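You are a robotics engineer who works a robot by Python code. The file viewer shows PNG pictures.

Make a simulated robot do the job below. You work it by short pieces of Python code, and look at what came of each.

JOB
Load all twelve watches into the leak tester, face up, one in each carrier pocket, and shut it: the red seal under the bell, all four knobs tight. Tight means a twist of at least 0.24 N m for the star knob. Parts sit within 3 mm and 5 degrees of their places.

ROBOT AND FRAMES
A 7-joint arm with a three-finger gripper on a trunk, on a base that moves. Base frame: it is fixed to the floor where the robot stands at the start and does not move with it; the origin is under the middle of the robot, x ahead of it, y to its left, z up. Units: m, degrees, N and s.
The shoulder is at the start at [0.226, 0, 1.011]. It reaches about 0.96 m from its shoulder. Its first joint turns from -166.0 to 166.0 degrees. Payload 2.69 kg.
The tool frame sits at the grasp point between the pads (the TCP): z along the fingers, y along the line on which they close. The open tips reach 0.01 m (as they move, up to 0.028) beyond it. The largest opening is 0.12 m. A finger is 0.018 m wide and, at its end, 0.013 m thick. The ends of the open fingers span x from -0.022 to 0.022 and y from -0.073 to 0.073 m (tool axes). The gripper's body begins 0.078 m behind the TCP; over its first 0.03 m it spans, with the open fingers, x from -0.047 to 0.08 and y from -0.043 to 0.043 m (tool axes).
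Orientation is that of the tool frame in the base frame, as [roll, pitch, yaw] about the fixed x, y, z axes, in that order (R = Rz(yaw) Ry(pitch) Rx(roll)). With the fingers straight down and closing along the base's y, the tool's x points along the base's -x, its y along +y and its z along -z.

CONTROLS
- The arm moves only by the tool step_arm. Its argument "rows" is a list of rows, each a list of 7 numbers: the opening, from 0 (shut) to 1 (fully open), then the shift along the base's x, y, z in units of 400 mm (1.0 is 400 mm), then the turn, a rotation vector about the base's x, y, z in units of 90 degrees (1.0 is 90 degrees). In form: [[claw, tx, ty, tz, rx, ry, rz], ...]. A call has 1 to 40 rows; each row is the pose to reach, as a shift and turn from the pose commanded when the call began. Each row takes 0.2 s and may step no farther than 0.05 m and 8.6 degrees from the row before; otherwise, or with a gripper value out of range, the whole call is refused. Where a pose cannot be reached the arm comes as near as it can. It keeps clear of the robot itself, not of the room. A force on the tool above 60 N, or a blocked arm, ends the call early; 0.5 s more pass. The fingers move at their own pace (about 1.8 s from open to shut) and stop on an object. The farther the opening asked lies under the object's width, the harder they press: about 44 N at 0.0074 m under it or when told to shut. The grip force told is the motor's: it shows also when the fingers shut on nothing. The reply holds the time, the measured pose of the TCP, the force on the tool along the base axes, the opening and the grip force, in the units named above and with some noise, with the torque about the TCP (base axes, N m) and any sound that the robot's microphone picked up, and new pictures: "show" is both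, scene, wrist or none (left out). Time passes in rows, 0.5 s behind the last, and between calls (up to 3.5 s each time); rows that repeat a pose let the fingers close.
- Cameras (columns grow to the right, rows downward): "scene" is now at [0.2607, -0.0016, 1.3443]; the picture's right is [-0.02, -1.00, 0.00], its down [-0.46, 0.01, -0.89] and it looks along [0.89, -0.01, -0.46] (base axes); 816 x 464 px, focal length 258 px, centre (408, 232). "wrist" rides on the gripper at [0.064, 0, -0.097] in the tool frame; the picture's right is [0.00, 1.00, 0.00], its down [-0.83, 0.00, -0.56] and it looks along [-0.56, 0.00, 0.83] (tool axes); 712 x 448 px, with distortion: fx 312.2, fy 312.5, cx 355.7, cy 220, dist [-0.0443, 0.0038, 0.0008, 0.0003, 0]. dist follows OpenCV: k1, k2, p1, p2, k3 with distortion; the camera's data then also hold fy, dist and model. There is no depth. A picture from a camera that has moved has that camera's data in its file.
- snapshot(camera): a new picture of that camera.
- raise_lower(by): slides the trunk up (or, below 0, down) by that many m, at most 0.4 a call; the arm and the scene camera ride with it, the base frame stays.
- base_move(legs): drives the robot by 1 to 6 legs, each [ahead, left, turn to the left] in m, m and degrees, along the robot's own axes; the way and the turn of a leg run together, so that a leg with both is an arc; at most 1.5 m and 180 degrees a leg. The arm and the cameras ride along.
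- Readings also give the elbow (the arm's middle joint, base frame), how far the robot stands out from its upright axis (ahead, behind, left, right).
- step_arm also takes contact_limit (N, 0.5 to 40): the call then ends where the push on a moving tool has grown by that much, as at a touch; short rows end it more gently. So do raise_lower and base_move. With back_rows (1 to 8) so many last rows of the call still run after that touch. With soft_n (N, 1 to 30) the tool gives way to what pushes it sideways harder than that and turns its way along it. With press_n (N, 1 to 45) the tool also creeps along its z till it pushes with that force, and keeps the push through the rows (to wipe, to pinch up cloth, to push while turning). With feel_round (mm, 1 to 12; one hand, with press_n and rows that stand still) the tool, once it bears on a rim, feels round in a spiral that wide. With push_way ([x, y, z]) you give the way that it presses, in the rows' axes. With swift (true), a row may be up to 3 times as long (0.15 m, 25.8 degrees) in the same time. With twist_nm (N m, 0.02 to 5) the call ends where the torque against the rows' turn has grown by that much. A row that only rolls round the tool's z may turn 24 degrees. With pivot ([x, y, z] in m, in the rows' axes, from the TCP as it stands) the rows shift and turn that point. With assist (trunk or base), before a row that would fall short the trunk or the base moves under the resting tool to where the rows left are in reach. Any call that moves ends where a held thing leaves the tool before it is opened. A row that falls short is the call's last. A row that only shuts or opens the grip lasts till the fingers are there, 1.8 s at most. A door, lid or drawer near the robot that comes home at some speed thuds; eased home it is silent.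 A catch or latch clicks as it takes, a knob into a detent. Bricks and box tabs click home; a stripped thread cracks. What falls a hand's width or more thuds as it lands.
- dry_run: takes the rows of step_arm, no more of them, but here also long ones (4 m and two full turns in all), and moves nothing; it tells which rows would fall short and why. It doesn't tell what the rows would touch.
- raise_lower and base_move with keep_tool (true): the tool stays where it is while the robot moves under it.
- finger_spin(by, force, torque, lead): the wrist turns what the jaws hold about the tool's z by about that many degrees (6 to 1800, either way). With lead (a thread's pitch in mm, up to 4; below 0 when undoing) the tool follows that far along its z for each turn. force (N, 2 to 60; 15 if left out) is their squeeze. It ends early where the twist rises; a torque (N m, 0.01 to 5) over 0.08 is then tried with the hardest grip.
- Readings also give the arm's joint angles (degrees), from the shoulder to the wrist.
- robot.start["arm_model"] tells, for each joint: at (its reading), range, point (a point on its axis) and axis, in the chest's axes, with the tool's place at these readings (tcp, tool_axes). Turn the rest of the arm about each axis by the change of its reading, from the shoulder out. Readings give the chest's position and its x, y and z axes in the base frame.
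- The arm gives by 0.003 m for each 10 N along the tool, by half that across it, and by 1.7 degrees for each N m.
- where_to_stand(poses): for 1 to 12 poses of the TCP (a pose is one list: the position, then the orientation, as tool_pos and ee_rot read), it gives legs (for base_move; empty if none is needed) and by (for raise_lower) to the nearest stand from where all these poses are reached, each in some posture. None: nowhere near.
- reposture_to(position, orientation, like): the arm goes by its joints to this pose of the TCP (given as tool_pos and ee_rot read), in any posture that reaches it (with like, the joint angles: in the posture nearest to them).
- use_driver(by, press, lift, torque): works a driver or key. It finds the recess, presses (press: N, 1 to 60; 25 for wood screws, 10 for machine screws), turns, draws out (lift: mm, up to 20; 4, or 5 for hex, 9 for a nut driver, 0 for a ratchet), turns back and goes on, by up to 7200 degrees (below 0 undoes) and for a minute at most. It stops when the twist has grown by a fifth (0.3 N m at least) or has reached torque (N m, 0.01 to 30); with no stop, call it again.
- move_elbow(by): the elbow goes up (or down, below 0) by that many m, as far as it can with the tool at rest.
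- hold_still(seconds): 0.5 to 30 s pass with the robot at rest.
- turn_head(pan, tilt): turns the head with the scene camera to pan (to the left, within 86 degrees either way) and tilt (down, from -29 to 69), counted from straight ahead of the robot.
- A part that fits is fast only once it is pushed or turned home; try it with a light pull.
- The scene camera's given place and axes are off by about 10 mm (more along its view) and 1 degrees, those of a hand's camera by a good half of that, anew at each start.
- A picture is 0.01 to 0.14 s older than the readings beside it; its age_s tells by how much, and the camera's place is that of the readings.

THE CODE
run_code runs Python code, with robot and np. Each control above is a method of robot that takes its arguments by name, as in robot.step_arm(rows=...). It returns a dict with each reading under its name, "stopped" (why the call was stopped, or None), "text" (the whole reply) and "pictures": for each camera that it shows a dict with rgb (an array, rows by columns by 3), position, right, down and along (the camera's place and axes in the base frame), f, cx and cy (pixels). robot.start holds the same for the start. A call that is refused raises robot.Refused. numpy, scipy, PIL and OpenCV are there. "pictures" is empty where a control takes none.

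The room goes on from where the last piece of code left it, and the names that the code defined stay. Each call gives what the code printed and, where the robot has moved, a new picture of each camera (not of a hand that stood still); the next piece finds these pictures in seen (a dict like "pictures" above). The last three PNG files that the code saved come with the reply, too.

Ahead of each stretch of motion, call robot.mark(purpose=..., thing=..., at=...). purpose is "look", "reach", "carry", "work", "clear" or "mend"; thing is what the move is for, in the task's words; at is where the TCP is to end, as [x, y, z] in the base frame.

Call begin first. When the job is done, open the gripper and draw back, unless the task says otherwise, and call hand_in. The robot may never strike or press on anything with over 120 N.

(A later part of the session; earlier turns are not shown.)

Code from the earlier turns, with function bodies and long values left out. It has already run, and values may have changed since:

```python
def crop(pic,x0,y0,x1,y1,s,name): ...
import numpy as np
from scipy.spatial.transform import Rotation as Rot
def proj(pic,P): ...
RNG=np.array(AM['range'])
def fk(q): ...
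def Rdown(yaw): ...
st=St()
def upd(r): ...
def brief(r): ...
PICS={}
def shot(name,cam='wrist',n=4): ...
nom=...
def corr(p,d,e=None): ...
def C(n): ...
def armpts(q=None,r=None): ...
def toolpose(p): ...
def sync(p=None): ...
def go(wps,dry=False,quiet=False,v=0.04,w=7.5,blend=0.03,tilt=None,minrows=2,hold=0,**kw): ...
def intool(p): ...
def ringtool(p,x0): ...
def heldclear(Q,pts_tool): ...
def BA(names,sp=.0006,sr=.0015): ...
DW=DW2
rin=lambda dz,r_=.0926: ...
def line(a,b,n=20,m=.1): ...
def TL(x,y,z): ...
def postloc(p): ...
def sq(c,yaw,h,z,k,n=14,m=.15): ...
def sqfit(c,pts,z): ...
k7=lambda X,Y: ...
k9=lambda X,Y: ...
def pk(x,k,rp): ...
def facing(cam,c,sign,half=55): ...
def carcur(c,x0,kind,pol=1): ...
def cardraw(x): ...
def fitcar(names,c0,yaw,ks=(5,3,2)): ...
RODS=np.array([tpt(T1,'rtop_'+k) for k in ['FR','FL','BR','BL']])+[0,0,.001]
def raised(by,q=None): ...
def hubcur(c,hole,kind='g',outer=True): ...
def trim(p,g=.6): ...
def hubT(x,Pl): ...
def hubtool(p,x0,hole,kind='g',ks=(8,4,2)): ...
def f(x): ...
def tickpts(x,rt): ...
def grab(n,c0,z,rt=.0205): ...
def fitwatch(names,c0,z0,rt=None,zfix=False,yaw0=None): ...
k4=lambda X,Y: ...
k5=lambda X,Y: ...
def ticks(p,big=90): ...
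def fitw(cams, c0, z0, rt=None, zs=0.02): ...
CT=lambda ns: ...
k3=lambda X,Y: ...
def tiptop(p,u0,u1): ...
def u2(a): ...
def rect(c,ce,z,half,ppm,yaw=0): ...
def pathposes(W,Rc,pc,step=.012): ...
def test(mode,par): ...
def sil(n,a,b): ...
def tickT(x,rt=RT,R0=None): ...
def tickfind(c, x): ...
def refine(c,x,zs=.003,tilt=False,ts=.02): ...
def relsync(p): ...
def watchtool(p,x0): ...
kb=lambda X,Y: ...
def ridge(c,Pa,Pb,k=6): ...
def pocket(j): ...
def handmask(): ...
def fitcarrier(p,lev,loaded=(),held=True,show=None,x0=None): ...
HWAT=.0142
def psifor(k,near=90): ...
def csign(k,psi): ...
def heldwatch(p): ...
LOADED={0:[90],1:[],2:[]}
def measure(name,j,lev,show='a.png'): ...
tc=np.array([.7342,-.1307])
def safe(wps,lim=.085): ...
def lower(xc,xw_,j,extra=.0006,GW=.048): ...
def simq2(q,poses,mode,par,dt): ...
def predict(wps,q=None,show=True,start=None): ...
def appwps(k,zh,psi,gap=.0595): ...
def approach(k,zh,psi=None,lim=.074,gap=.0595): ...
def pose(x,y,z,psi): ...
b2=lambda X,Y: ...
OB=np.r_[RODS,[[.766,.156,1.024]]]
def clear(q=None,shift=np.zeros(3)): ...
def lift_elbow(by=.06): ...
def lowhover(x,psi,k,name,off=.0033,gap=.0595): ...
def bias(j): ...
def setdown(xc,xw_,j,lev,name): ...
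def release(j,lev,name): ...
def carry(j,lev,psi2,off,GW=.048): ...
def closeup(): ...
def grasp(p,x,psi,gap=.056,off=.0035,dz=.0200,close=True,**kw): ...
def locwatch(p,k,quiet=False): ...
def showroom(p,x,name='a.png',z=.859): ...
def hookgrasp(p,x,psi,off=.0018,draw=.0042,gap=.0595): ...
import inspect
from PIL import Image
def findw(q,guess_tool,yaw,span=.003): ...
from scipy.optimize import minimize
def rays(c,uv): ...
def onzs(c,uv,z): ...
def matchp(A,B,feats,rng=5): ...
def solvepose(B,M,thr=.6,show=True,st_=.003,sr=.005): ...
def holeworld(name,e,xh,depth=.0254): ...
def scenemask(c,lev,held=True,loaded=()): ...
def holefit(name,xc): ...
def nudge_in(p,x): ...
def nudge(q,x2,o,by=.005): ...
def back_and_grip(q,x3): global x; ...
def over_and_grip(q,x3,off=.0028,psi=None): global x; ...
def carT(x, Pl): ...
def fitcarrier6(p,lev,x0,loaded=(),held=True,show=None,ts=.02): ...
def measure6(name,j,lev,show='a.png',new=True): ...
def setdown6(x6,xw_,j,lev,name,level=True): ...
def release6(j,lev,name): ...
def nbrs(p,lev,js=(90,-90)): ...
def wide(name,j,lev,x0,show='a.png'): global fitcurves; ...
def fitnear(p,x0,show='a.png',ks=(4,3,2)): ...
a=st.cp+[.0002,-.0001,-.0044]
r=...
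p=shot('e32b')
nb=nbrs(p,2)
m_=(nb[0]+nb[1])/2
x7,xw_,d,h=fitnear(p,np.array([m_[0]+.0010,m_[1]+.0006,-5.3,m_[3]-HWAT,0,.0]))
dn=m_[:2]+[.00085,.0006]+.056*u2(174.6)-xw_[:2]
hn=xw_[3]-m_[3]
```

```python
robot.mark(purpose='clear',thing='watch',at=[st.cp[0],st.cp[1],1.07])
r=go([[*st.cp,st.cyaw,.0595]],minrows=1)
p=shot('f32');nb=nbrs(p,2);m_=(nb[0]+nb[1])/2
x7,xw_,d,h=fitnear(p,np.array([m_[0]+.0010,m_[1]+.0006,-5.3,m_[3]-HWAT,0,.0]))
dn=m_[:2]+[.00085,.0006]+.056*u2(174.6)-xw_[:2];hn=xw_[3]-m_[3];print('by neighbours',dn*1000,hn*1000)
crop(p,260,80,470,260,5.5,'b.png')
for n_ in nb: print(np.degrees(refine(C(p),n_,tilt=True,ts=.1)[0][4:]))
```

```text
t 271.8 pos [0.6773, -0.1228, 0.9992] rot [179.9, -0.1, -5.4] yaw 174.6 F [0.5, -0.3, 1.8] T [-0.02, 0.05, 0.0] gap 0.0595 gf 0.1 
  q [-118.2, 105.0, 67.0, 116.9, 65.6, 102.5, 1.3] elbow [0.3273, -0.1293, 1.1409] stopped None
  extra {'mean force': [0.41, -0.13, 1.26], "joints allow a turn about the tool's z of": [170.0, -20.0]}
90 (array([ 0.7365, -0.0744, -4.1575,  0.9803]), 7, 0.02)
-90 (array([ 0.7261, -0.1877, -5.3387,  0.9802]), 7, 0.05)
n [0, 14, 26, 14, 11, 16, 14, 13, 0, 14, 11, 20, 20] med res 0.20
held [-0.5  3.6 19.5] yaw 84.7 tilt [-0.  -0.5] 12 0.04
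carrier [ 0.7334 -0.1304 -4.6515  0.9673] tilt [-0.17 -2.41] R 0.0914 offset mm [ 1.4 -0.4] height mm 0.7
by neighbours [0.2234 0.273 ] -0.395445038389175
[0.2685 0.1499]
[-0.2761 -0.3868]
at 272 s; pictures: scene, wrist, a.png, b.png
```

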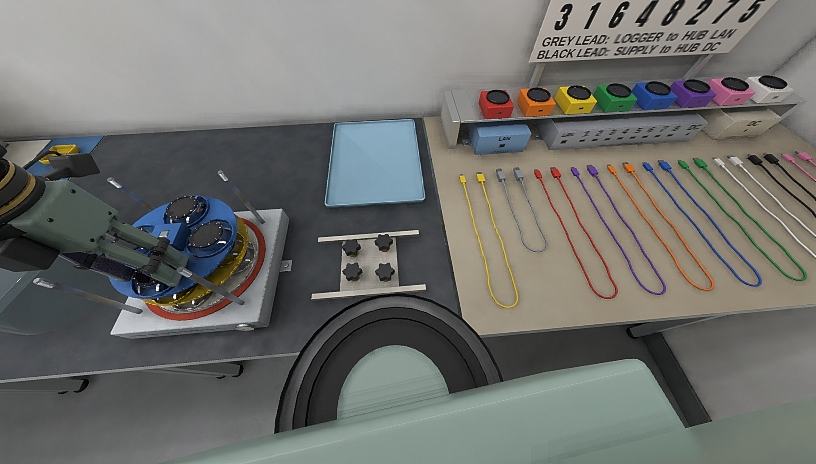

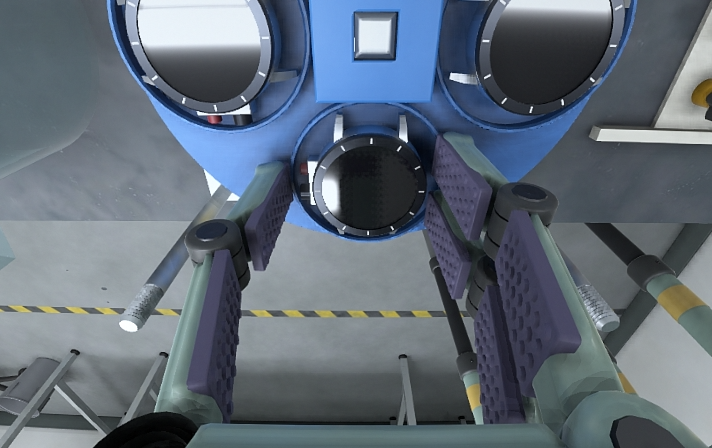

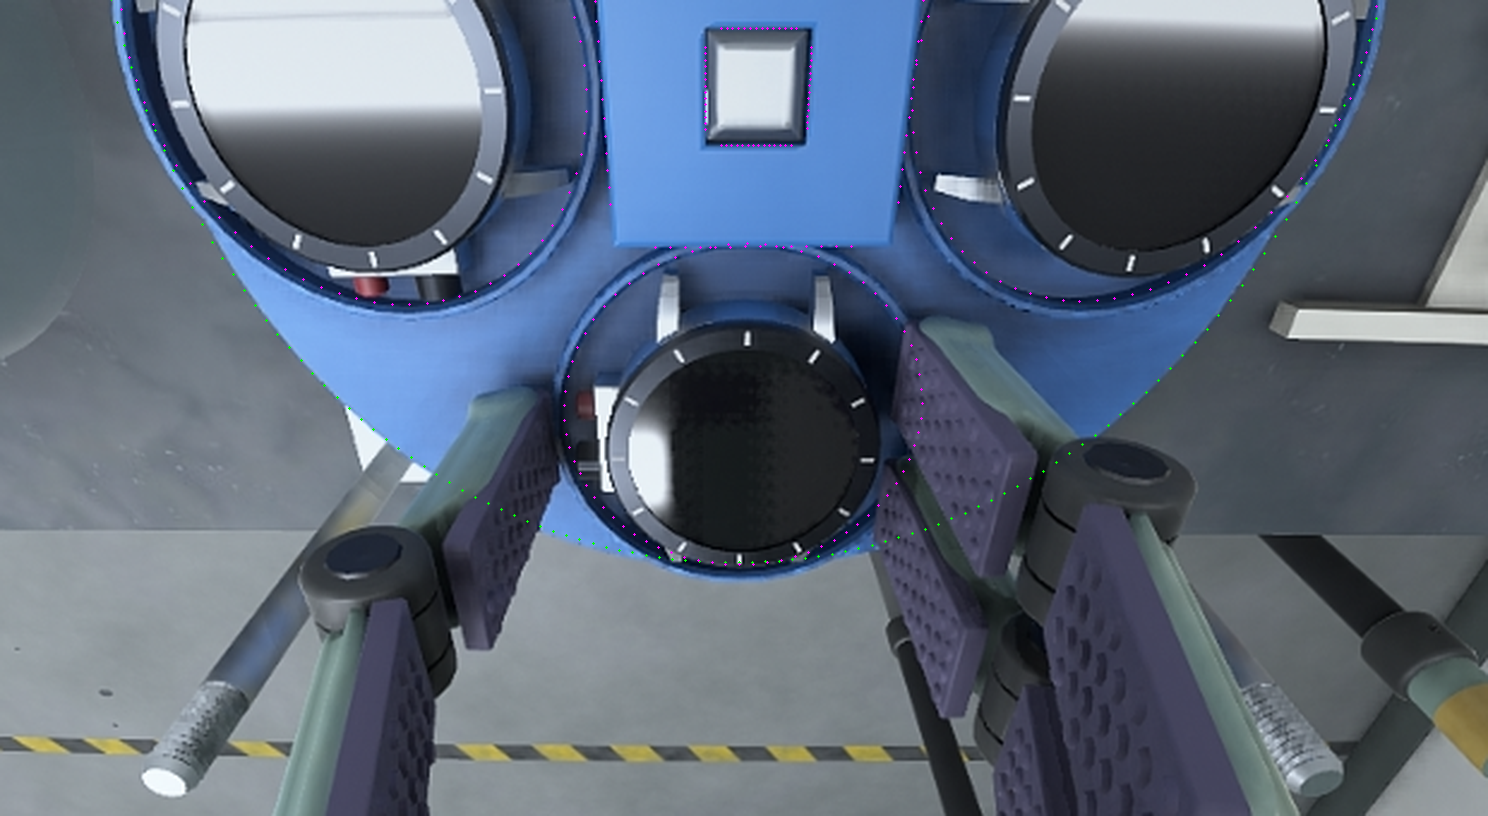

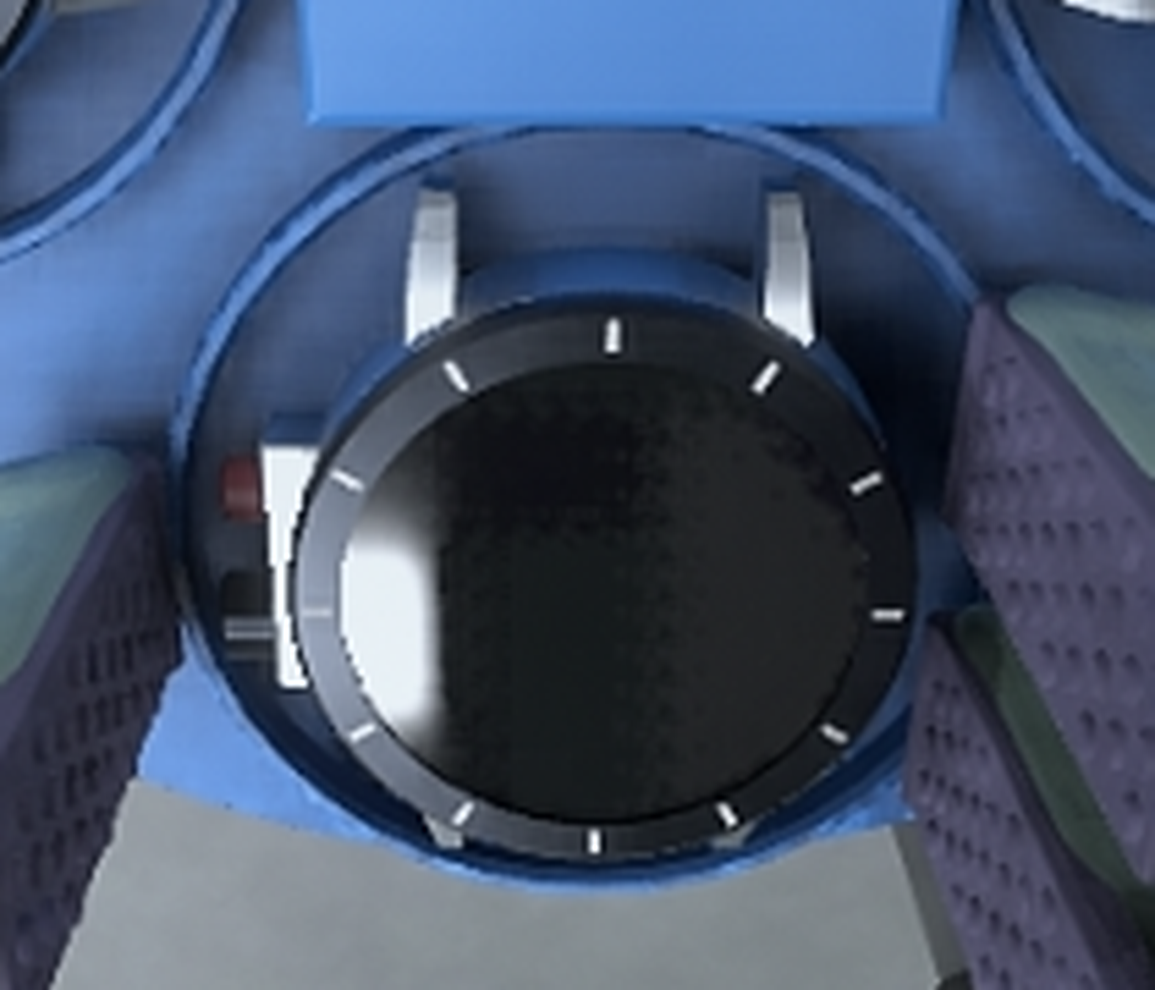

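```python
LOADED[2].append(180)
am=robot.start['arm_model'];print([j_['range'] for j_ in am['joints']] if 'joints' in am else am)
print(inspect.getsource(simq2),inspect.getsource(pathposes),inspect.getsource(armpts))
print(st.r['stands out'],st.r['trunk travel left (down, up)'],st.r['robot x, y, heading'])
W=Image.new('RGB',(1424,896))
for i,n in enumerate(['w3','w5','w27','w21']): W.paste(Image.fromarray(PICS[n]['rgb']),(712*(i%2),448*(i//2)))
W.save('a.png')
```

```text
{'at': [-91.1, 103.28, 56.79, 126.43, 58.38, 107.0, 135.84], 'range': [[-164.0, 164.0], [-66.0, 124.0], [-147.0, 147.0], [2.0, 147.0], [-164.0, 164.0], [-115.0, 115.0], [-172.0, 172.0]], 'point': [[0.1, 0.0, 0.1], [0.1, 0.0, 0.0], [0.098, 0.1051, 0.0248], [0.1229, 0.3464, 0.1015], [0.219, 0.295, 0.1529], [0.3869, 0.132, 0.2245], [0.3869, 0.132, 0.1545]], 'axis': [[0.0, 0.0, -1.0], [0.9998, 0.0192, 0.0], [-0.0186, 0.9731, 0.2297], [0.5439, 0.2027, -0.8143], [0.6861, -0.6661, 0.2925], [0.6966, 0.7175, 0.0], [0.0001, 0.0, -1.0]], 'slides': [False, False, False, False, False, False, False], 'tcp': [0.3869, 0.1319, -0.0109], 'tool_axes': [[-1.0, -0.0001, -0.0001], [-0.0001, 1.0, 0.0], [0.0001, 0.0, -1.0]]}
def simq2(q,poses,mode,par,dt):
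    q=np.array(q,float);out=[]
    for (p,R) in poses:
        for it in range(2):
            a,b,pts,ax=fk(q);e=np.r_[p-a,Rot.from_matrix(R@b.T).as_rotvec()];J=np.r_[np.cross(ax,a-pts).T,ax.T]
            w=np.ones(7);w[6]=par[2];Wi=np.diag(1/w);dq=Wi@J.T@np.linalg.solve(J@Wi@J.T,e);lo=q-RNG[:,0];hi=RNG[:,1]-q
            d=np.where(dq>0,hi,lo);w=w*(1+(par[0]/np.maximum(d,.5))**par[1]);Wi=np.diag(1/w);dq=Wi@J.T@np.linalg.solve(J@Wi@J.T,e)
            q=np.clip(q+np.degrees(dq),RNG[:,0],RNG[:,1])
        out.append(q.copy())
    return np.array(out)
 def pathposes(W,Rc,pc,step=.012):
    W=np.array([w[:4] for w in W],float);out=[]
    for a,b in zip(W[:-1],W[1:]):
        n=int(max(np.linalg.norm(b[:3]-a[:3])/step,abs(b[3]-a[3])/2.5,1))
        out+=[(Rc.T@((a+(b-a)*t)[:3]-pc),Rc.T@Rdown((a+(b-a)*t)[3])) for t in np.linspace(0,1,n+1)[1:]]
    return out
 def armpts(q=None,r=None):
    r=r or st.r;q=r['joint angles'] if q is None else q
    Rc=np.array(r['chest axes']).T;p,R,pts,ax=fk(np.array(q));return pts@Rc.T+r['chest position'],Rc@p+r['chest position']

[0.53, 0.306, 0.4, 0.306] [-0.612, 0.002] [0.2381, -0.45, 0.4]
at 272 s; pictures: a.png
```

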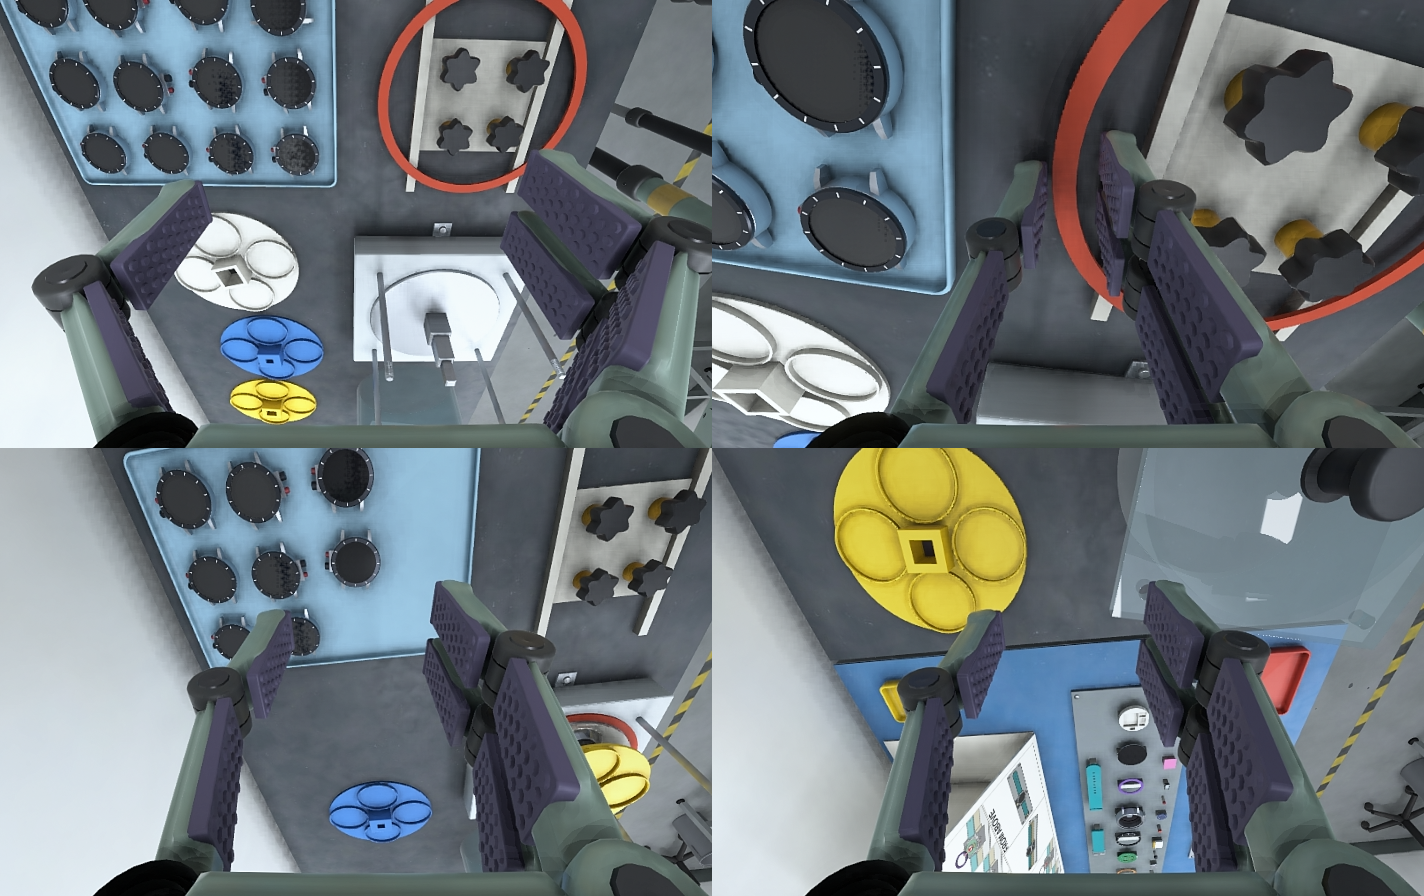

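```python
bell=np.array([.766,.156]);KN=[(.725,-.39),(.725,-.455),(.672,-.39),(.665,-.45)]
def trial(bx,by,verbose=False):
    sh=np.array([bx-.238,by+.45,0]);Rc=np.array(st.r['chest axes']).T;pc=np.array(st.r['chest position'])+sh
    q=np.array(st.r['joint angles'],float);cur=np.r_[st.cp+sh,st.cyaw]
    W=[[*cur[:2],1.13,175],[*bell,1.13,121],[*bell,1.025,121],[*bell,1.23,121],[*tc,1.23,129.6],[*tc,1.067,129.6],[*tc,1.15,129.6]]
    for kn,rd in zip(KN,RODS): W+=[[*kn,1.11,90],[*kn,.90,90],[*kn,1.11,90],[*rd,1.11,90],[*rd,1.07,90],[*rd,1.11,90]]
    worst=0;marg=99;cl=9
    for w in W:
        PP=pathposes([cur,w],Rc,pc,step=.025);Q=simq2(q,PP,'wln',(80,2,.05),0);q=Q[-1];cur=np.array(w,float)
        e=np.linalg.norm(fk(q)[0]-PP[-1][0]);worst=max(worst,e);m=np.minimum(Q-RNG[:,0],RNG[:,1]-Q).min();marg=min(marg,m)
        c_=np.min([clear(x,sh) for x in Q[::3]]);cl=min(cl,c_)
        if verbose: print(np.round(w,3),q.round(0),round(e,4),c_)
    return round(worst,4),round(marg,1),cl
for bx in(.0,.05,.10,.15):
    for by in(-.2,-.1,0): print(bx,by,trial(bx,by))
```

```text
0.0 -0.2 (np.float64(0.7044), np.float64(0.0), np.float64(0.02))
0.0 -0.1 (np.float64(0.378), np.float64(0.0), np.float64(0.006))
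0.0 0 (np.float64(0.3345), np.float64(0.0), np.float64(0.007))
0.05 -0.2 (np.float64(0.588), np.float64(0.0), np.float64(0.075))
0.05 -0.1 (np.float64(0.0607), np.float64(0.0), np.float64(0.063))
0.05 0 (np.float64(0.048), np.float64(0.0), np.float64(0.092))
0.1 -0.2 (np.float64(0.066), np.float64(0.0), np.float64(0.049))
0.1 -0.1 (np.float64(0.0464), np.float64(0.0), np.float64(0.051))
0.1 0 (np.float64(0.0361), np.float64(0.0), np.float64(0.061))
0.15 -0.2 (np.float64(0.0518), np.float64(0.0), np.float64(0.031))
0.15 -0.1 (np.float64(0.0359), np.float64(0.0), np.float64(0.035))
0.15 0 (np.float64(0.027), np.float64(0.0), np.float64(0.052))
at 272 s; pictures: none, as the robot has not moved
```

```python
print(trial(.10,0,True))
def P7(w):
    e=Rot.from_matrix(Rdown(w[3])).as_euler('xyz',degrees=True);return [float(v) for v in (*w[:3],*e)]
W=[[*bell,1.025,121],[*bell,1.22,121],[*tc,1.22,129.6],[*tc,1.067,129.6]]
print(robot.where_to_stand(poses=[P7(w) for w in W]))
print(robot.where_to_stand(poses=[P7(w) for w in W+[[*KN[1],.9,90],[*KN[2],.9,90]]+[[*rd,1.08,90] for rd in RODS]]))
```

```text
[  0.541   0.328   1.13  175.   ] [-117.  119.   59.  101.   54.  110.    7.] 0.0 0.336
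[  0.766   0.156   1.13  121.   ] [-70. 119.  67.  87.  60. 111.  31.] 0.0 0.323
[  0.766   0.156   1.025 121.   ] [-73. 110.  72. 100.  67. 103.  27.] 0.0 0.228
[  0.766   0.156   1.23  121.   ] [-64. 124.  68.  69.  57. 115.  38.] 0.0361 0.251
[  0.734  -0.131   1.23  129.6  ] [-33. 124.  63.  77.  53. 115. -13.] 0.029 0.274
[  0.734  -0.131   1.067 129.6  ] [-39. 114.  67. 102.  61. 105. -21.] 0.0 0.262
[  0.734  -0.131   1.15  129.6  ] [-37. 121.  63.  91.  56. 112. -18.] 0.0 0.246
[ 0.725 -0.39   1.11  90.   ] [  7. 119.  80.  66.  66. 109.  10.] 0.0 0.176
[ 0.725 -0.39   0.9   90.   ] [  0. 103.  88.  87.  77.  92.   2.] 0.0 0.101
[ 0.725 -0.39   1.11  90.   ] [  7. 118.  80.  66.  67. 110.  10.] 0.0 0.099
[ 0.644 -0.204  1.028  1.11  90.   ] [-29. 107.  64. 116.  62. 105.  85.] 0.0 0.165
[ 0.644 -0.204  1.028  1.07  90.   ] [-29. 107.  64. 116.  62. 105.  85.] 0.0 0.176
[ 0.644 -0.204  1.028  1.11  90.   ] [-29. 107.  64. 116.  62. 105.  85.] 0.0 0.176
[ 0.725 -0.455  1.11  90.   ] [ 21. 118.  86.  50.  70. 111.  15.] 0.0 0.148
[ 0.725 -0.455  0.9   90.   ] [ 12. 103.  91.  74.  78.  93.   4.] 0.0 0.093
[ 0.725 -0.455  1.11  90.   ] [ 21. 119.  87.  50.  69. 110.  15.] 0.0 0.092
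[ 0.659 -0.041  1.028  1.11  90.   ] [-58. 107.  59. 123.  59. 105. 106.] 0.0 0.168
[ 0.659 -0.041  1.028  1.07  90.   ] [-58. 107.  59. 123.  59. 105. 106.] 0.0 0.223
[ 0.659 -0.041  1.028  1.11  90.   ] [-58. 107.  59. 123.  59. 105. 106.] 0.0 0.223
[ 0.672 -0.39   1.11  90.   ] [  7. 112.  68.  76.  71. 115.  -2.] 0.0 0.13
[ 0.672 -0.39   0.9   90.   ] [  1.  95.  80.  96.  84. 100.  -8.] 0.0 0.061
[ 0.672 -0.39   1.11  90.   ] [  5. 118.  75.  76.  65. 110.   1.] 0.0 0.065
[ 0.807 -0.22   1.028  1.11  90.   ] [-20. 109.  76.  85.  72. 105. 110.] 0.0 0.16
[ 0.807 -0.22   1.028  1.07  90.   ] [-20. 109.  76.  85.  72. 105. 110.] 0.0 0.172
[ 0.807 -0.22   1.028  1.11  90.   ] [-20. 109.  76.  85.  72. 105. 110.] 0.0 0.172
[ 0.665 -0.45   1.11  90.   ] [ 17. 118.  80.  65.  68. 110.   2.] 0.0 0.151
[ 0.665 -0.45   0.9   90.   ] [ 10. 102.  88.  86.  78.  93.  -6.] 0.0 0.087
[ 0.665 -0.45   1.11  90.   ] [ 17. 118.  80.  65.  67. 110.   3.] 0.0 0.086
[ 0.823 -0.056  1.028  1.11  90.   ] [-42. 107.  72.  92.  72. 107. 123.] 0.0 0.16
[ 0.823 -0.056  1.028  1.07  90.   ] [-42. 107.  72.  92.  72. 107. 123.] 0.0 0.188
[ 0.823 -0.056  1.028  1.11  90.   ] [-42. 107.  72.  92.  72. 107. 123.] 0.0 0.188
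(np.float64(0.0361), np.float64(0.0), np.float64(0.061))
{'stopped': None, 'text': 'legs: None\nby: None', 'legs': None, 'by': None, 'pictures': {}}
{'stopped': None, 'text': 'legs: None\nby: None', 'legs': None, 'by': None, 'pictures': {}}
at 272 s; pictures: scene, wrist
```

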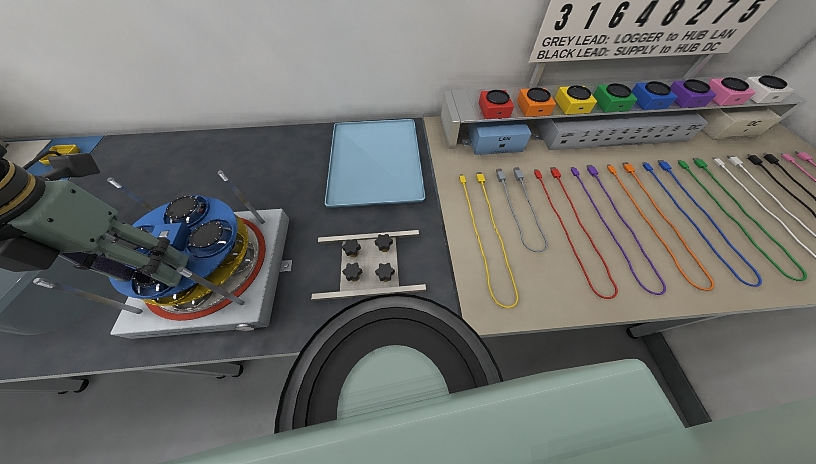

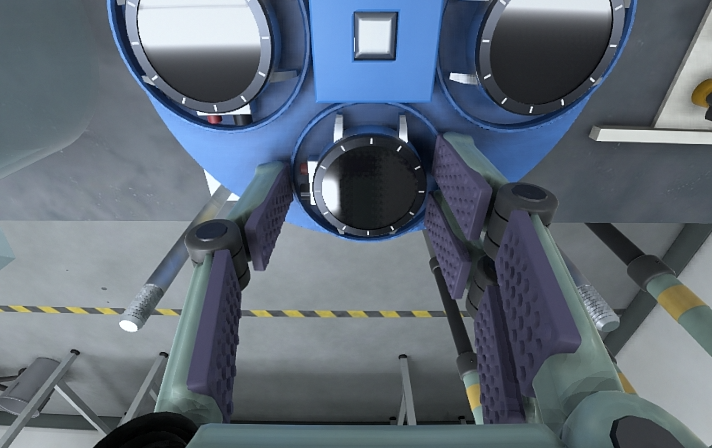

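```python
Rc=np.array(st.r['chest axes']).T;pc=np.array(st.r['chest position']);pts,_=armpts();shp=pts[1];print(shp,pc,Rc.round(3))
def maxz(r_,lean,m=1.):
    # tool at distance r_ straight ahead; lean: fingertips point outward
    zt=np.array([np.sin(np.radians(lean)),0,-np.cos(np.radians(lean))]);best=None
    def cons(q):
        p,R,_,_=fk(q);pw=Rc@p+pc;zw=Rc@R[:,2];return np.r_[pw[0]-shp[0]-r_,pw[1]-shp[1],(zw-zt)[:2]]*100
    for q0 in([-50,120,60,95,55,110,0],[-30,120,80,60,70,110,0],[-70,120,40,120,40,110,0]):
        s=minimize(lambda q:-100*(Rc@fk(q)[0]+pc)[2],np.array(q0,float),constraints=dict(type='eq',fun=cons),bounds=[(a+m,b-m) for a,b in RNG],method='SLSQP',options=dict(maxiter=200))
        if np.abs(cons(s.x)).max()<.02 and (best is None or s.fun<best.fun): best=s
    return (round(-best.fun/100,3),best.x.round(0)[:6]) if best else None
for lean in(0,10,20):
    for r_ in(.25,.3,.35,.4,.45,.5,.55,.6): print(lean,r_,maxz(r_,lean))
```

```text
[ 0.4645 -0.4466  1.0337] [ 0.3645 -0.4474  1.0337] [[ 1.    -0.008  0.   ]
 [ 0.008  1.    -0.   ]
 [ 0.     0.     1.   ]]
0 0.25 (np.float64(1.19), array([-76., 123.,  39., 111.,  36., 114.]))
0 0.3 (np.float64(1.185), array([-70., 123.,  46., 106.,  42., 114.]))
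0 0.35 (np.float64(1.181), array([-64., 123.,  53., 100.,  47., 114.]))
0 0.4 (np.float64(1.176), array([-58., 123.,  59.,  92.,  52., 114.]))
0 0.45 (np.float64(1.171), array([-51., 123.,  66.,  84.,  57., 114.]))
0 0.5 (np.float64(1.166), array([-44., 123.,  72.,  73.,  61., 114.]))
0 0.55 (np.float64(1.16), array([-36., 123.,  79.,  60.,  64., 114.]))
0 0.6 (np.float64(1.154), array([-24., 123.,  90.,  42.,  67., 114.]))
10 0.25 (np.float64(1.219), array([-77., 123.,  32., 111.,  40., 114.]))
10 0.3 (np.float64(1.218), array([-71., 123.,  39., 106.,  47., 114.]))
10 0.35 (np.float64(1.217), array([-65., 123.,  45., 100.,  53., 114.]))
10 0.4 (np.float64(1.216), array([-59., 123.,  51.,  93.,  58., 114.]))
10 0.45 (np.float64(1.215), array([-53., 123.,  57.,  84.,  63., 114.]))
10 0.5 (np.float64(1.213), array([-46., 123.,  63.,  74.,  68., 114.]))
10 0.55 (np.float64(1.212), array([-37., 123.,  68.,  62.,  73., 114.]))
10 0.6 (np.float64(1.21), array([-27., 123.,  74.,  45.,  79., 114.]))
20 0.25 (np.float64(1.25), array([-78., 123.,  25., 110.,  46., 114.]))
20 0.3 (np.float64(1.251), array([-71., 123.,  32., 106.,  53., 114.]))
20 0.35 (np.float64(1.254), array([-66., 123.,  38., 100.,  59., 114.]))
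20 0.4 (np.float64(1.256), array([-59., 123.,  44.,  93.,  65., 114.]))
20 0.45 (np.float64(1.259), array([-53., 123.,  49.,  85.,  71., 114.]))
20 0.5 (np.float64(1.262), array([-46., 123.,  54.,  75.,  76., 114.]))
20 0.55 (np.float64(1.264), array([-38., 123.,  58.,  63.,  83., 114.]))
20 0.6 (np.float64(1.266), array([-27., 123.,  62.,  46.,  92., 114.]))
at 272 s; pictures: none, as the robot has not moved
```

```python
def Rt(psi,ln): return Rdown(psi)@Rot.from_rotvec([0,np.radians(ln),0]).as_matrix()
cn=corr(nom,DW);hm=handmask()
for lam in(-5,10,25,39.6):
  for psi,ln in[(lam,-20),(lam+180,20)]:
    R=Rt(psi,ln);t=np.array([*tc,1.016+.042-.006])
    Pt=(np.array([[*rd[:2],1.011] for rd in RODS])-t)@R;uv=proj(cn,Pt)
    print(psi,ln,[(tuple(int(a_) for a_ in u),'ok' if 5<u[0]<707 and 5<u[1]<420 and hm[int(u[1]),int(u[0])] else '-') for u in uv])
W=Image.new('RGB',(1500,1000))
W.paste(Image.fromarray(PICS['w21']['rgb'][0:200,400:712]).resize((780,500),Image.LANCZOS),(0,0))
W.paste(Image.fromarray(PICS['w26']['rgb'][130:400,430:712]).resize((522,500),Image.LANCZOS),(800,0))
W.paste(Image.fromarray(PICS['s21']['rgb']),(0,510));W.save('a.png')
```

```text
-5 -20 [((35, -124), '-'), ((697, -109), '-'), ((231, 239), '-'), ((482, 241), '-')]
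175 20 [((502, 344), '-'), ((209, 341), '-'), ((546, 18), 'ok'), ((174, 12), 'ok')]
10 -20 [((83, -257), '-'), ((689, 1), '-'), ((188, 216), 'ok'), ((440, 255), '-')]
190 20 [((456, 372), '-'), ((170, 302), 'ok'), ((577, 77), 'ok'), ((225, -35), '-')]
25 -20 [((203, -382), '-'), ((657, 84), 'ok'), ((145, 185), 'ok'), ((398, 262), 'ok')]
205 20 [((406, 388), 'ok'), ((141, 252), 'ok'), ((591, 139), 'ok'), ((290, -66), '-')]
39.6 -20 [((379, -431), '-'), ((617, 144), 'ok'), ((104, 141), 'ok'), ((358, 265), 'ok')]
219.6 20 [((356, 393), 'ok'), ((125, 196), 'ok'), ((588, 199), 'ok'), ((359, -77), '-')]
at 272 s; pictures: a.png
```

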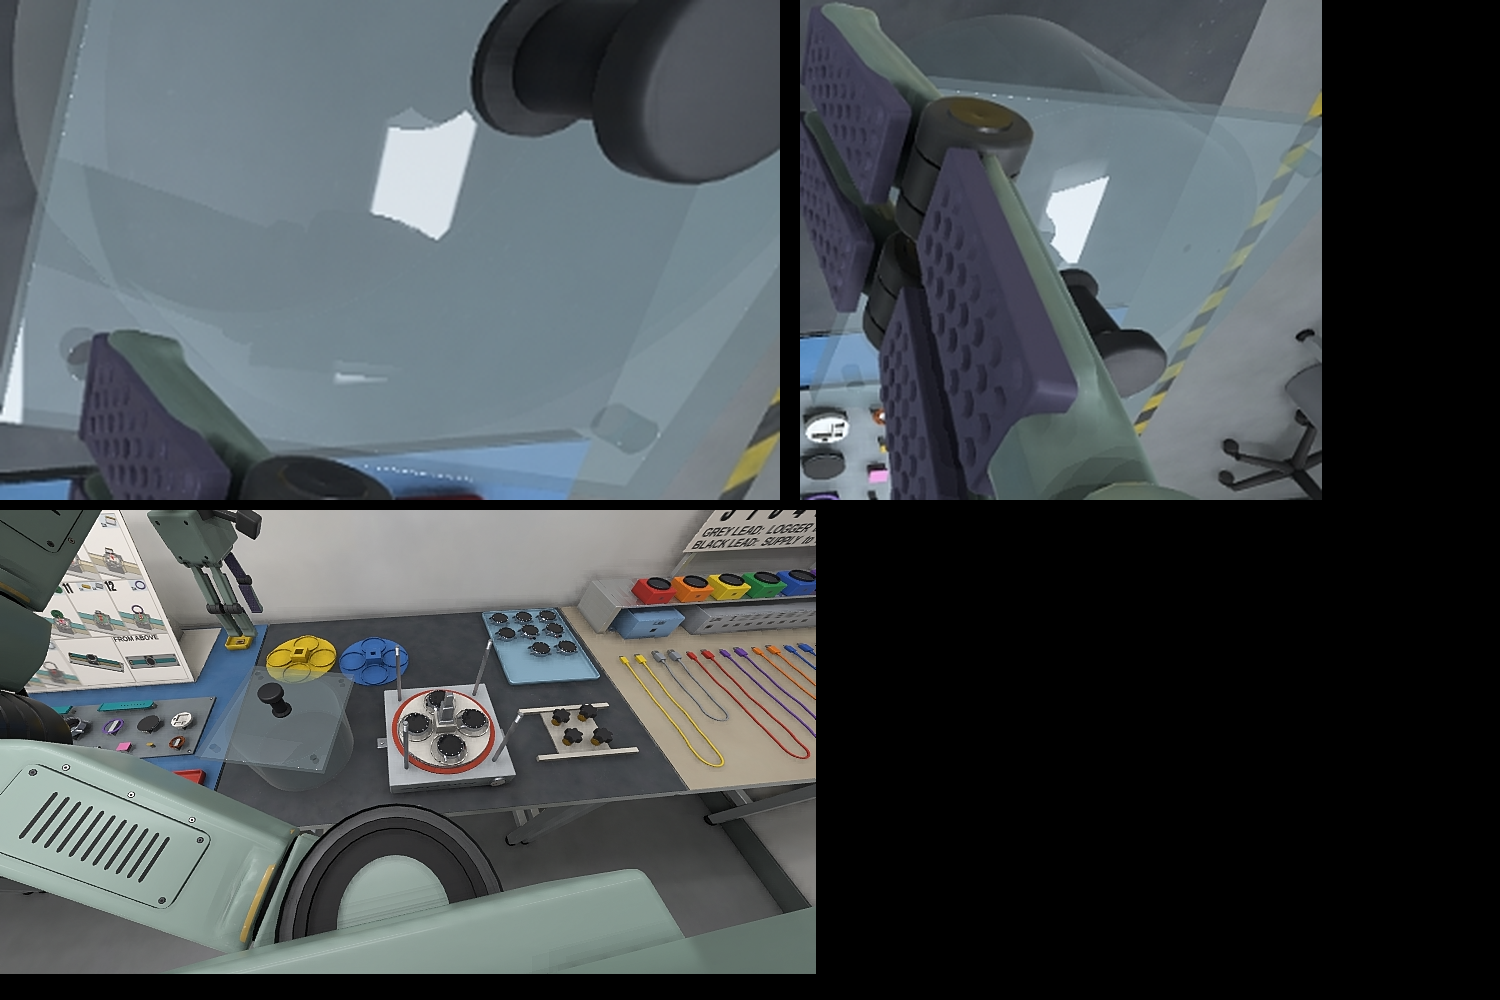

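```python
def pathposes2(W,Rc,pc,step=.02):
    W=np.array(W,float);out=[]
    for a,b in zip(W[:-1],W[1:]):
        n=int(max(np.linalg.norm(b[:3]-a[:3])/step,np.abs(b[3:5]-a[3:5]).max()/4,1))
        for t in np.linspace(0,1,n+1)[1:]:
            w=a+(b-a)*t;out.append((Rc.T@(w[:3]-pc),Rc.T@Rt(w[3],w[4])))
    return out
OB0=OB.copy()
OB1=np.array([[*rd[:2],1.05] for rd in RODS]+[[*tc,1.06]]+[TL(a_*.1,b_*.1,1.011) for a_ in(-1,0,1) for b_ in(-1,0,1)])
def trial(bx,by,verbose=False,pk_=90,pr_=90):
    global OB
    sh=np.array([bx-.238,by+.45,0]);Rc=np.array(st.r['chest axes']).T;pc=np.array(st.r['chest position'])+sh
    q=np.array(st.r['joint angles'],float);cur=np.r_[st.cp+sh,st.cyaw,0];res=[]
    WB=[[*cur[:2],1.10,175,0],[*bell,1.10,211,20],[*bell,1.012,211,20],[*bell,1.21,211,20],[*tc,1.21,219.6,20],[*tc,1.054,219.6,20],[*tc,1.12,219.6,20]]
    WK=[]
    for kn,rd in zip(KN,RODS): WK+=[[*kn,1.11,pk_,0],[*kn,.90,pk_,0],[*kn,1.11,pk_,0],[*rd[:2],1.11,pr_,0],[*rd[:2],1.06,pr_,0],[*rd[:2],1.11,pr_,0]]
    for W,ob in[(WB,OB0),(WK,OB1)]:
        OB=ob;worst=0;marg=99;cl=9
        for w in W:
            PP=pathposes2([cur,w],Rc,pc);Q=simq2(q,PP,'wln',(80,2,.05),0);q=Q[-1];cur=np.array(w,float)
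            e=np.linalg.norm(fk(q)[0]-PP[-1][0]);worst=max(worst,e);m=np.minimum(Q-RNG[:,0],RNG[:,1]-Q).min();marg=min(marg,m)
            c_=np.min([clear(x,sh) for x in Q[::3]]);cl=min(cl,c_)
            if verbose: print(np.round(w,3),q.round(0),round(e,4),c_)
        res.append((float(round(worst,4)),float(round(marg,1)),float(cl)))
    OB=OB0;return res
for bx in(.0,.06,.12,.18):
    for by in(-.3,-.2,-.1): print(bx,by,trial(bx,by))
```

```text
0.0 -0.3 [(0.3144, 0.0, 0.17), (0.3063, 0.0, 0.007)]
0.0 -0.2 [(0.0, 0.6, 0.223), (0.0, 4.3, 0.069)]
0.0 -0.1 [(0.0109, 0.0, 0.217), (0.0, 4.5, 0.073)]
0.06 -0.3 [(0.0001, 2.3, 0.224), (0.0, 4.2, 0.063)]
0.06 -0.2 [(0.0, 0.2, 0.219), (0.0, 4.4, 0.059)]
0.06 -0.1 [(0.0144, 0.0, 0.215), (0.0, 3.9, 0.058)]
0.12 -0.3 [(0.0, 2.3, 0.224), (0.0, 4.7, 0.06)]
0.12 -0.2 [(0.0007, 0.0, 0.216), (0.0, 4.8, 0.05)]
0.12 -0.1 [(0.0152, 0.0, 0.213), (0.0, 3.8, 0.043)]
0.18 -0.3 [(0.0, 2.5, 0.224), (0.0, 3.3, 0.033)]
0.18 -0.2 [(0.0009, 0.0, 0.214), (0.0, 5.3, 0.04)]
0.18 -0.1 [(0.014, 0.0, 0.209), (0.0, 3.8, 0.029)]
at 272 s; pictures: none, as the robot has not moved
```

```python
print(trial(.08,-.30,True))
for bx,by in[(.04,-.35),(.08,-.35),(.12,-.38),(.08,-.45),(.15,-.45),(.238,-.45)]: print(bx,by,trial(bx,by))
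```

```text
[  0.521   0.028   1.1   175.      0.   ] [-117.  116.   61.  105.   56.  108.    5.] 0.0 0.274
[  0.766   0.156   1.1   211.     20.   ] [-84. 115.  79.  68.  76.  90. -19.] 0.0 0.289
[  0.766   0.156   1.012 211.     20.   ] [-88. 109.  82.  79.  81.  83. -24.] 0.0 0.224
[  0.766   0.156   1.21  211.     20.   ] [-71. 118.  65.  45.  89. 107. -10.] 0.0 0.245
[  0.734  -0.131   1.21  219.6    20.   ] [-74. 122.  55.  92.  73. 112. -68.] 0.0 0.308
[  0.734  -0.131   1.054 219.6    20.   ] [-79. 108.  63. 114.  82. 102. -78.] 0.0 0.23
[  0.734  -0.131   1.12  219.6    20.   ] [-78. 114.  59. 106.  77. 106. -74.] 0.0 0.244
[ 0.725 -0.39   1.11  90.     0.   ] [-44. 117.  65.  97.  58. 109.  26.] 0.0 0.196
[ 0.725 -0.39   0.9   90.     0.   ] [-46. 101.  81. 116.  76.  93.  19.] 0.0 0.068
[ 0.725 -0.39   1.11  90.     0.   ] [-44. 117.  65.  97.  58. 109.  26.] 0.0 0.083
[ 0.644 -0.204  1.11  90.     0.   ] [-80. 116.  56. 110.  52. 109.  45.] 0.0 0.203
[ 0.644 -0.204  1.06  90.     0.   ] [-81. 112.  59. 117.  56. 105.  44.] 0.0 0.252
[ 0.644 -0.204  1.11  90.     0.   ] [-81. 116.  56. 110.  51. 108.  46.] 0.0 0.253
[ 0.725 -0.455  1.11  90.     0.   ] [-33. 117.  66.  93.  60. 110.  19.] 0.0 0.173
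[ 0.725 -0.455  0.9   90.     0.   ] [-36. 100.  81. 112.  77.  94.  13.] 0.0 0.06
[ 0.725 -0.455  1.11  90.     0.   ] [-33. 117.  67.  93.  59. 109.  19.] 0.0 0.073
[ 0.659 -0.041  1.11  90.     0.   ] [-91. 117.  65.  96.  59. 109.  75.] 0.0 0.188
[ 0.659 -0.041  1.06  90.     0.   ] [-92. 112.  68. 102.  62. 105.  73.] 0.0 0.254
[ 0.659 -0.041  1.11  90.     0.   ] [-91. 117.  65.  96.  59. 109.  75.] 0.0 0.254
[ 0.672 -0.39   1.11  90.     0.   ] [-48. 117.  59. 106.  53. 108.  19.] 0.0 0.217
[ 0.672 -0.39   0.9   90.     0.   ] [-50. 102.  79. 126.  74.  92.  13.] 0.0 0.082
[ 0.672 -0.39   1.11  90.     0.   ] [-48. 117.  59. 106.  54. 108.  19.] 0.0 0.096
[ 0.807 -0.22   1.11  90.     0.   ] [-55. 119.  74.  81.  63. 108.  56.] 0.0 0.21
[ 0.807 -0.22   1.06  90.     0.   ] [-57. 115.  76.  87.  65. 104.  54.] 0.0 0.204
[ 0.807 -0.22   1.11  90.     0.   ] [-55. 118.  73.  81.  63. 109.  56.] 0.0 0.203
[ 0.665 -0.45   1.11  90.     0.   ] [-39. 118.  61. 104.  54. 107.  12.] 0.0 0.196
[ 0.665 -0.45   0.9   90.     0.   ] [-40. 103.  80. 124.  74.  91.   6.] 0.0 0.08
[ 0.665 -0.45   1.11  90.     0.   ] [-38. 117.  61. 104.  55. 108.  11.] 0.0 0.091
[ 0.823 -0.056  1.11  90.     0.   ] [-61. 120.  83.  64.  65. 109.  82.] 0.0 0.191
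[ 0.823 -0.056  1.06  90.     0.   ] [-64. 116.  83.  71.  67. 104.  79.] 0.0 0.208
[ 0.823 -0.056  1.11  90.     0.   ] [-61. 119.  81.  64.  67. 109.  82.] 0.0 0.207
[(0.0, 2.3, 0.224), (0.0, 4.3, 0.06)]
0.04 -0.35 [(0.3055, 0.0, 0.159), (0.5038, 0.0, 0.08)]
0.08 -0.35 [(0.0033, 2.7, 0.224), (0.0, 3.8, 0.068)]
0.12 -0.38 [(0.0025, 3.5, 0.218), (0.0, 3.7, 0.068)]
0.08 -0.45 [(1.1029, 0.0, 0.045), (0.434, 0.0, 0.007)]
0.15 -0.45 [(0.7214, 0.0, 0.06), (0.9832, 0.0, 0.022)]
0.238 -0.45 [(0.5326, 0.0, 0.194), (0.3748, 0.0, 0.038)]
at 272 s; pictures: none, as the robot has not moved
```

```python
a=st.cp.copy()
robot.mark(purpose='clear',thing='watch',at=[a[0],a[1],1.095])
r=go([[a[0],a[1],1.095,st.cyaw,.0595]],v=.03)
p=shot('top12');Image.fromarray(p['rgb']).resize((1424,896),Image.LANCZOS).save('a.png')
robot.mark(purpose='reach',thing='bell',at=[*bell,1.012])
r=upd(robot.base_move(legs=[[-.117,.171,0]]));brief(r);print(r['robot x, y, heading'])
p=shot('bl0');sync(p);print(st.cp,st.cyaw);s=shot('sbl0','scene')
```

```text
t 273.3 pos [0.6762, -0.1216, 1.0941] rot [179.9, -0.1, -5.4] yaw 174.6 F [0.1, 1.2, 0.1] T [0.0, 0.05, -0.02] gap 0.0595 gf 0.0 
  q [-114.6, 109.7, 57.6, 106.4, 59.5, 112.7, 1.9] elbow [0.3505, -0.1323, 1.1712] stopped None
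  extra {"joints allow a turn about the tool's z of": [170.0, 0.0]}
t 275.5 pos [0.5605, 0.0491, 1.0947] rot [-180.0, -0.1, -5.5] yaw 174.5 F [0.1, 0.2, -0.4] T [-0.02, 0.01, -0.01] gap 0.0595 gf 0.0 
  q [-114.6, 109.8, 57.6, 106.5, 59.5, 112.7, 1.9] elbow [0.2344, 0.0381, 1.1737] stopped None
[0.1209, -0.273, 0.4]
[0.5603 0.0505 1.0942] 174.5506011207916
at 276 s; pictures: scene, wrist, a.png
```

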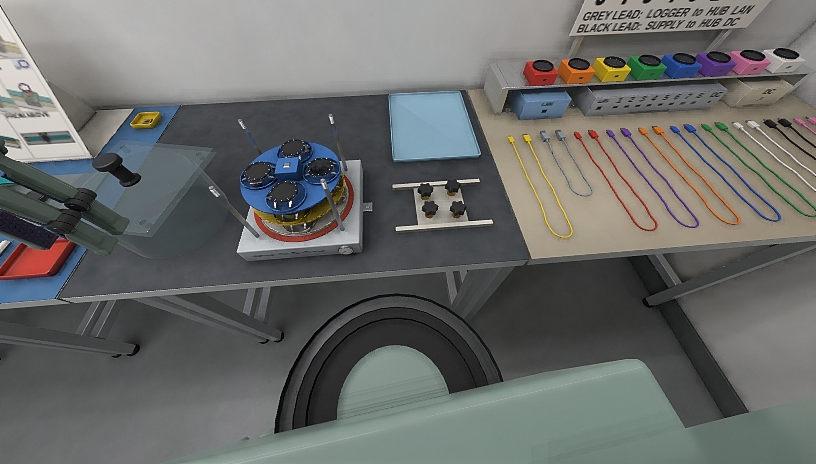

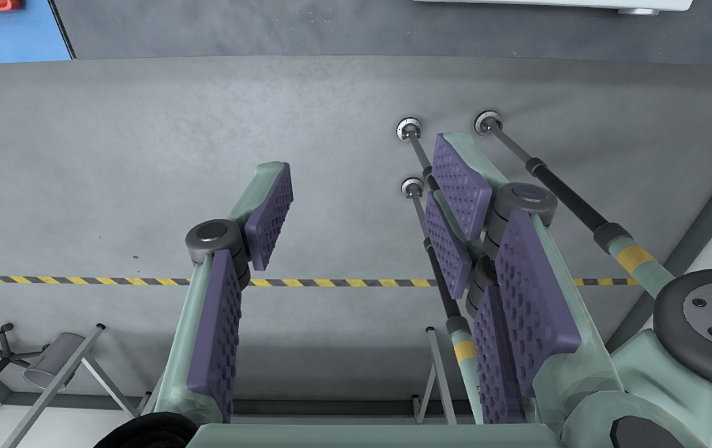

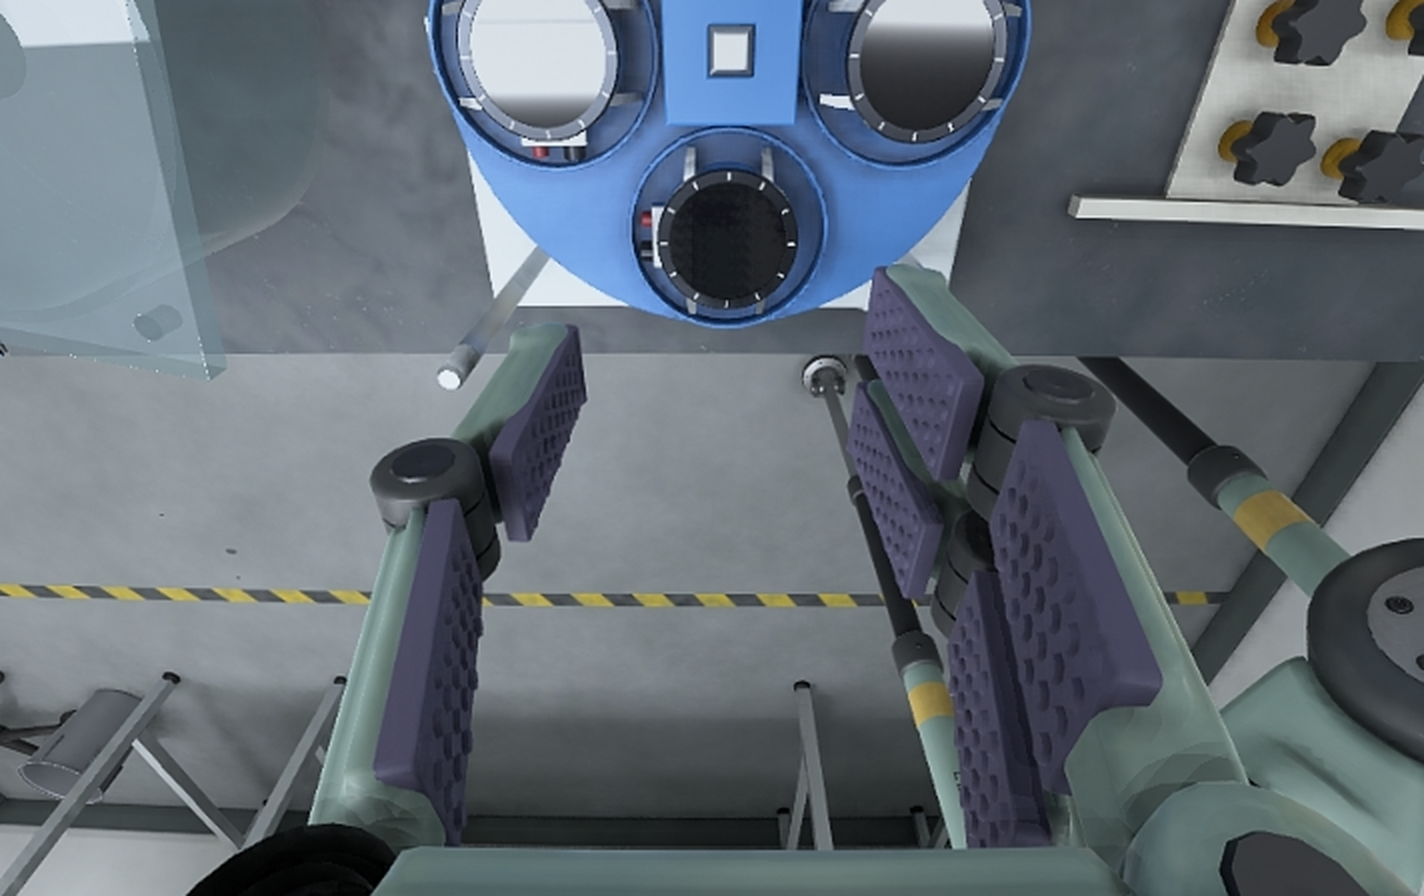

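```python
LEAN=[0,20,0];psi=211.
zt=Rt(psi,20)[:,2];hv=np.r_[bell,1.010]-.065*zt
wps=[[*(hv[:2]*.7+st.cp[:2]*.3),1.095,200,.056],[*hv,psi,.056]]
r=go(wps,tilt=LEAN,blend=.02)
p=shot('bl1');Image.fromarray(p['rgb']).resize((1424,896),Image.LANCZOS).save('a.png');print(toolpose(p)[0])
```

```text
t 277.9 pos [0.7473, 0.1425, 1.0704] rot [-179.9, -19.8, 30.8] yaw 210.8 F [0.2, -0.6, 0.7] T [-0.02, -0.01, -0.04] gap 0.0571 gf 0.1 
  q [-96.5, 110.8, 71.6, 88.8, 78.2, 90.2, -28.0] elbow [0.3409, 0.0629, 1.1698] stopped None
  extra {"joints allow a turn about the tool's z of": [200.0, -40.0]}
[0.7462 0.1423 1.0707]
at 278 s; pictures: scene, wrist, a.png
```

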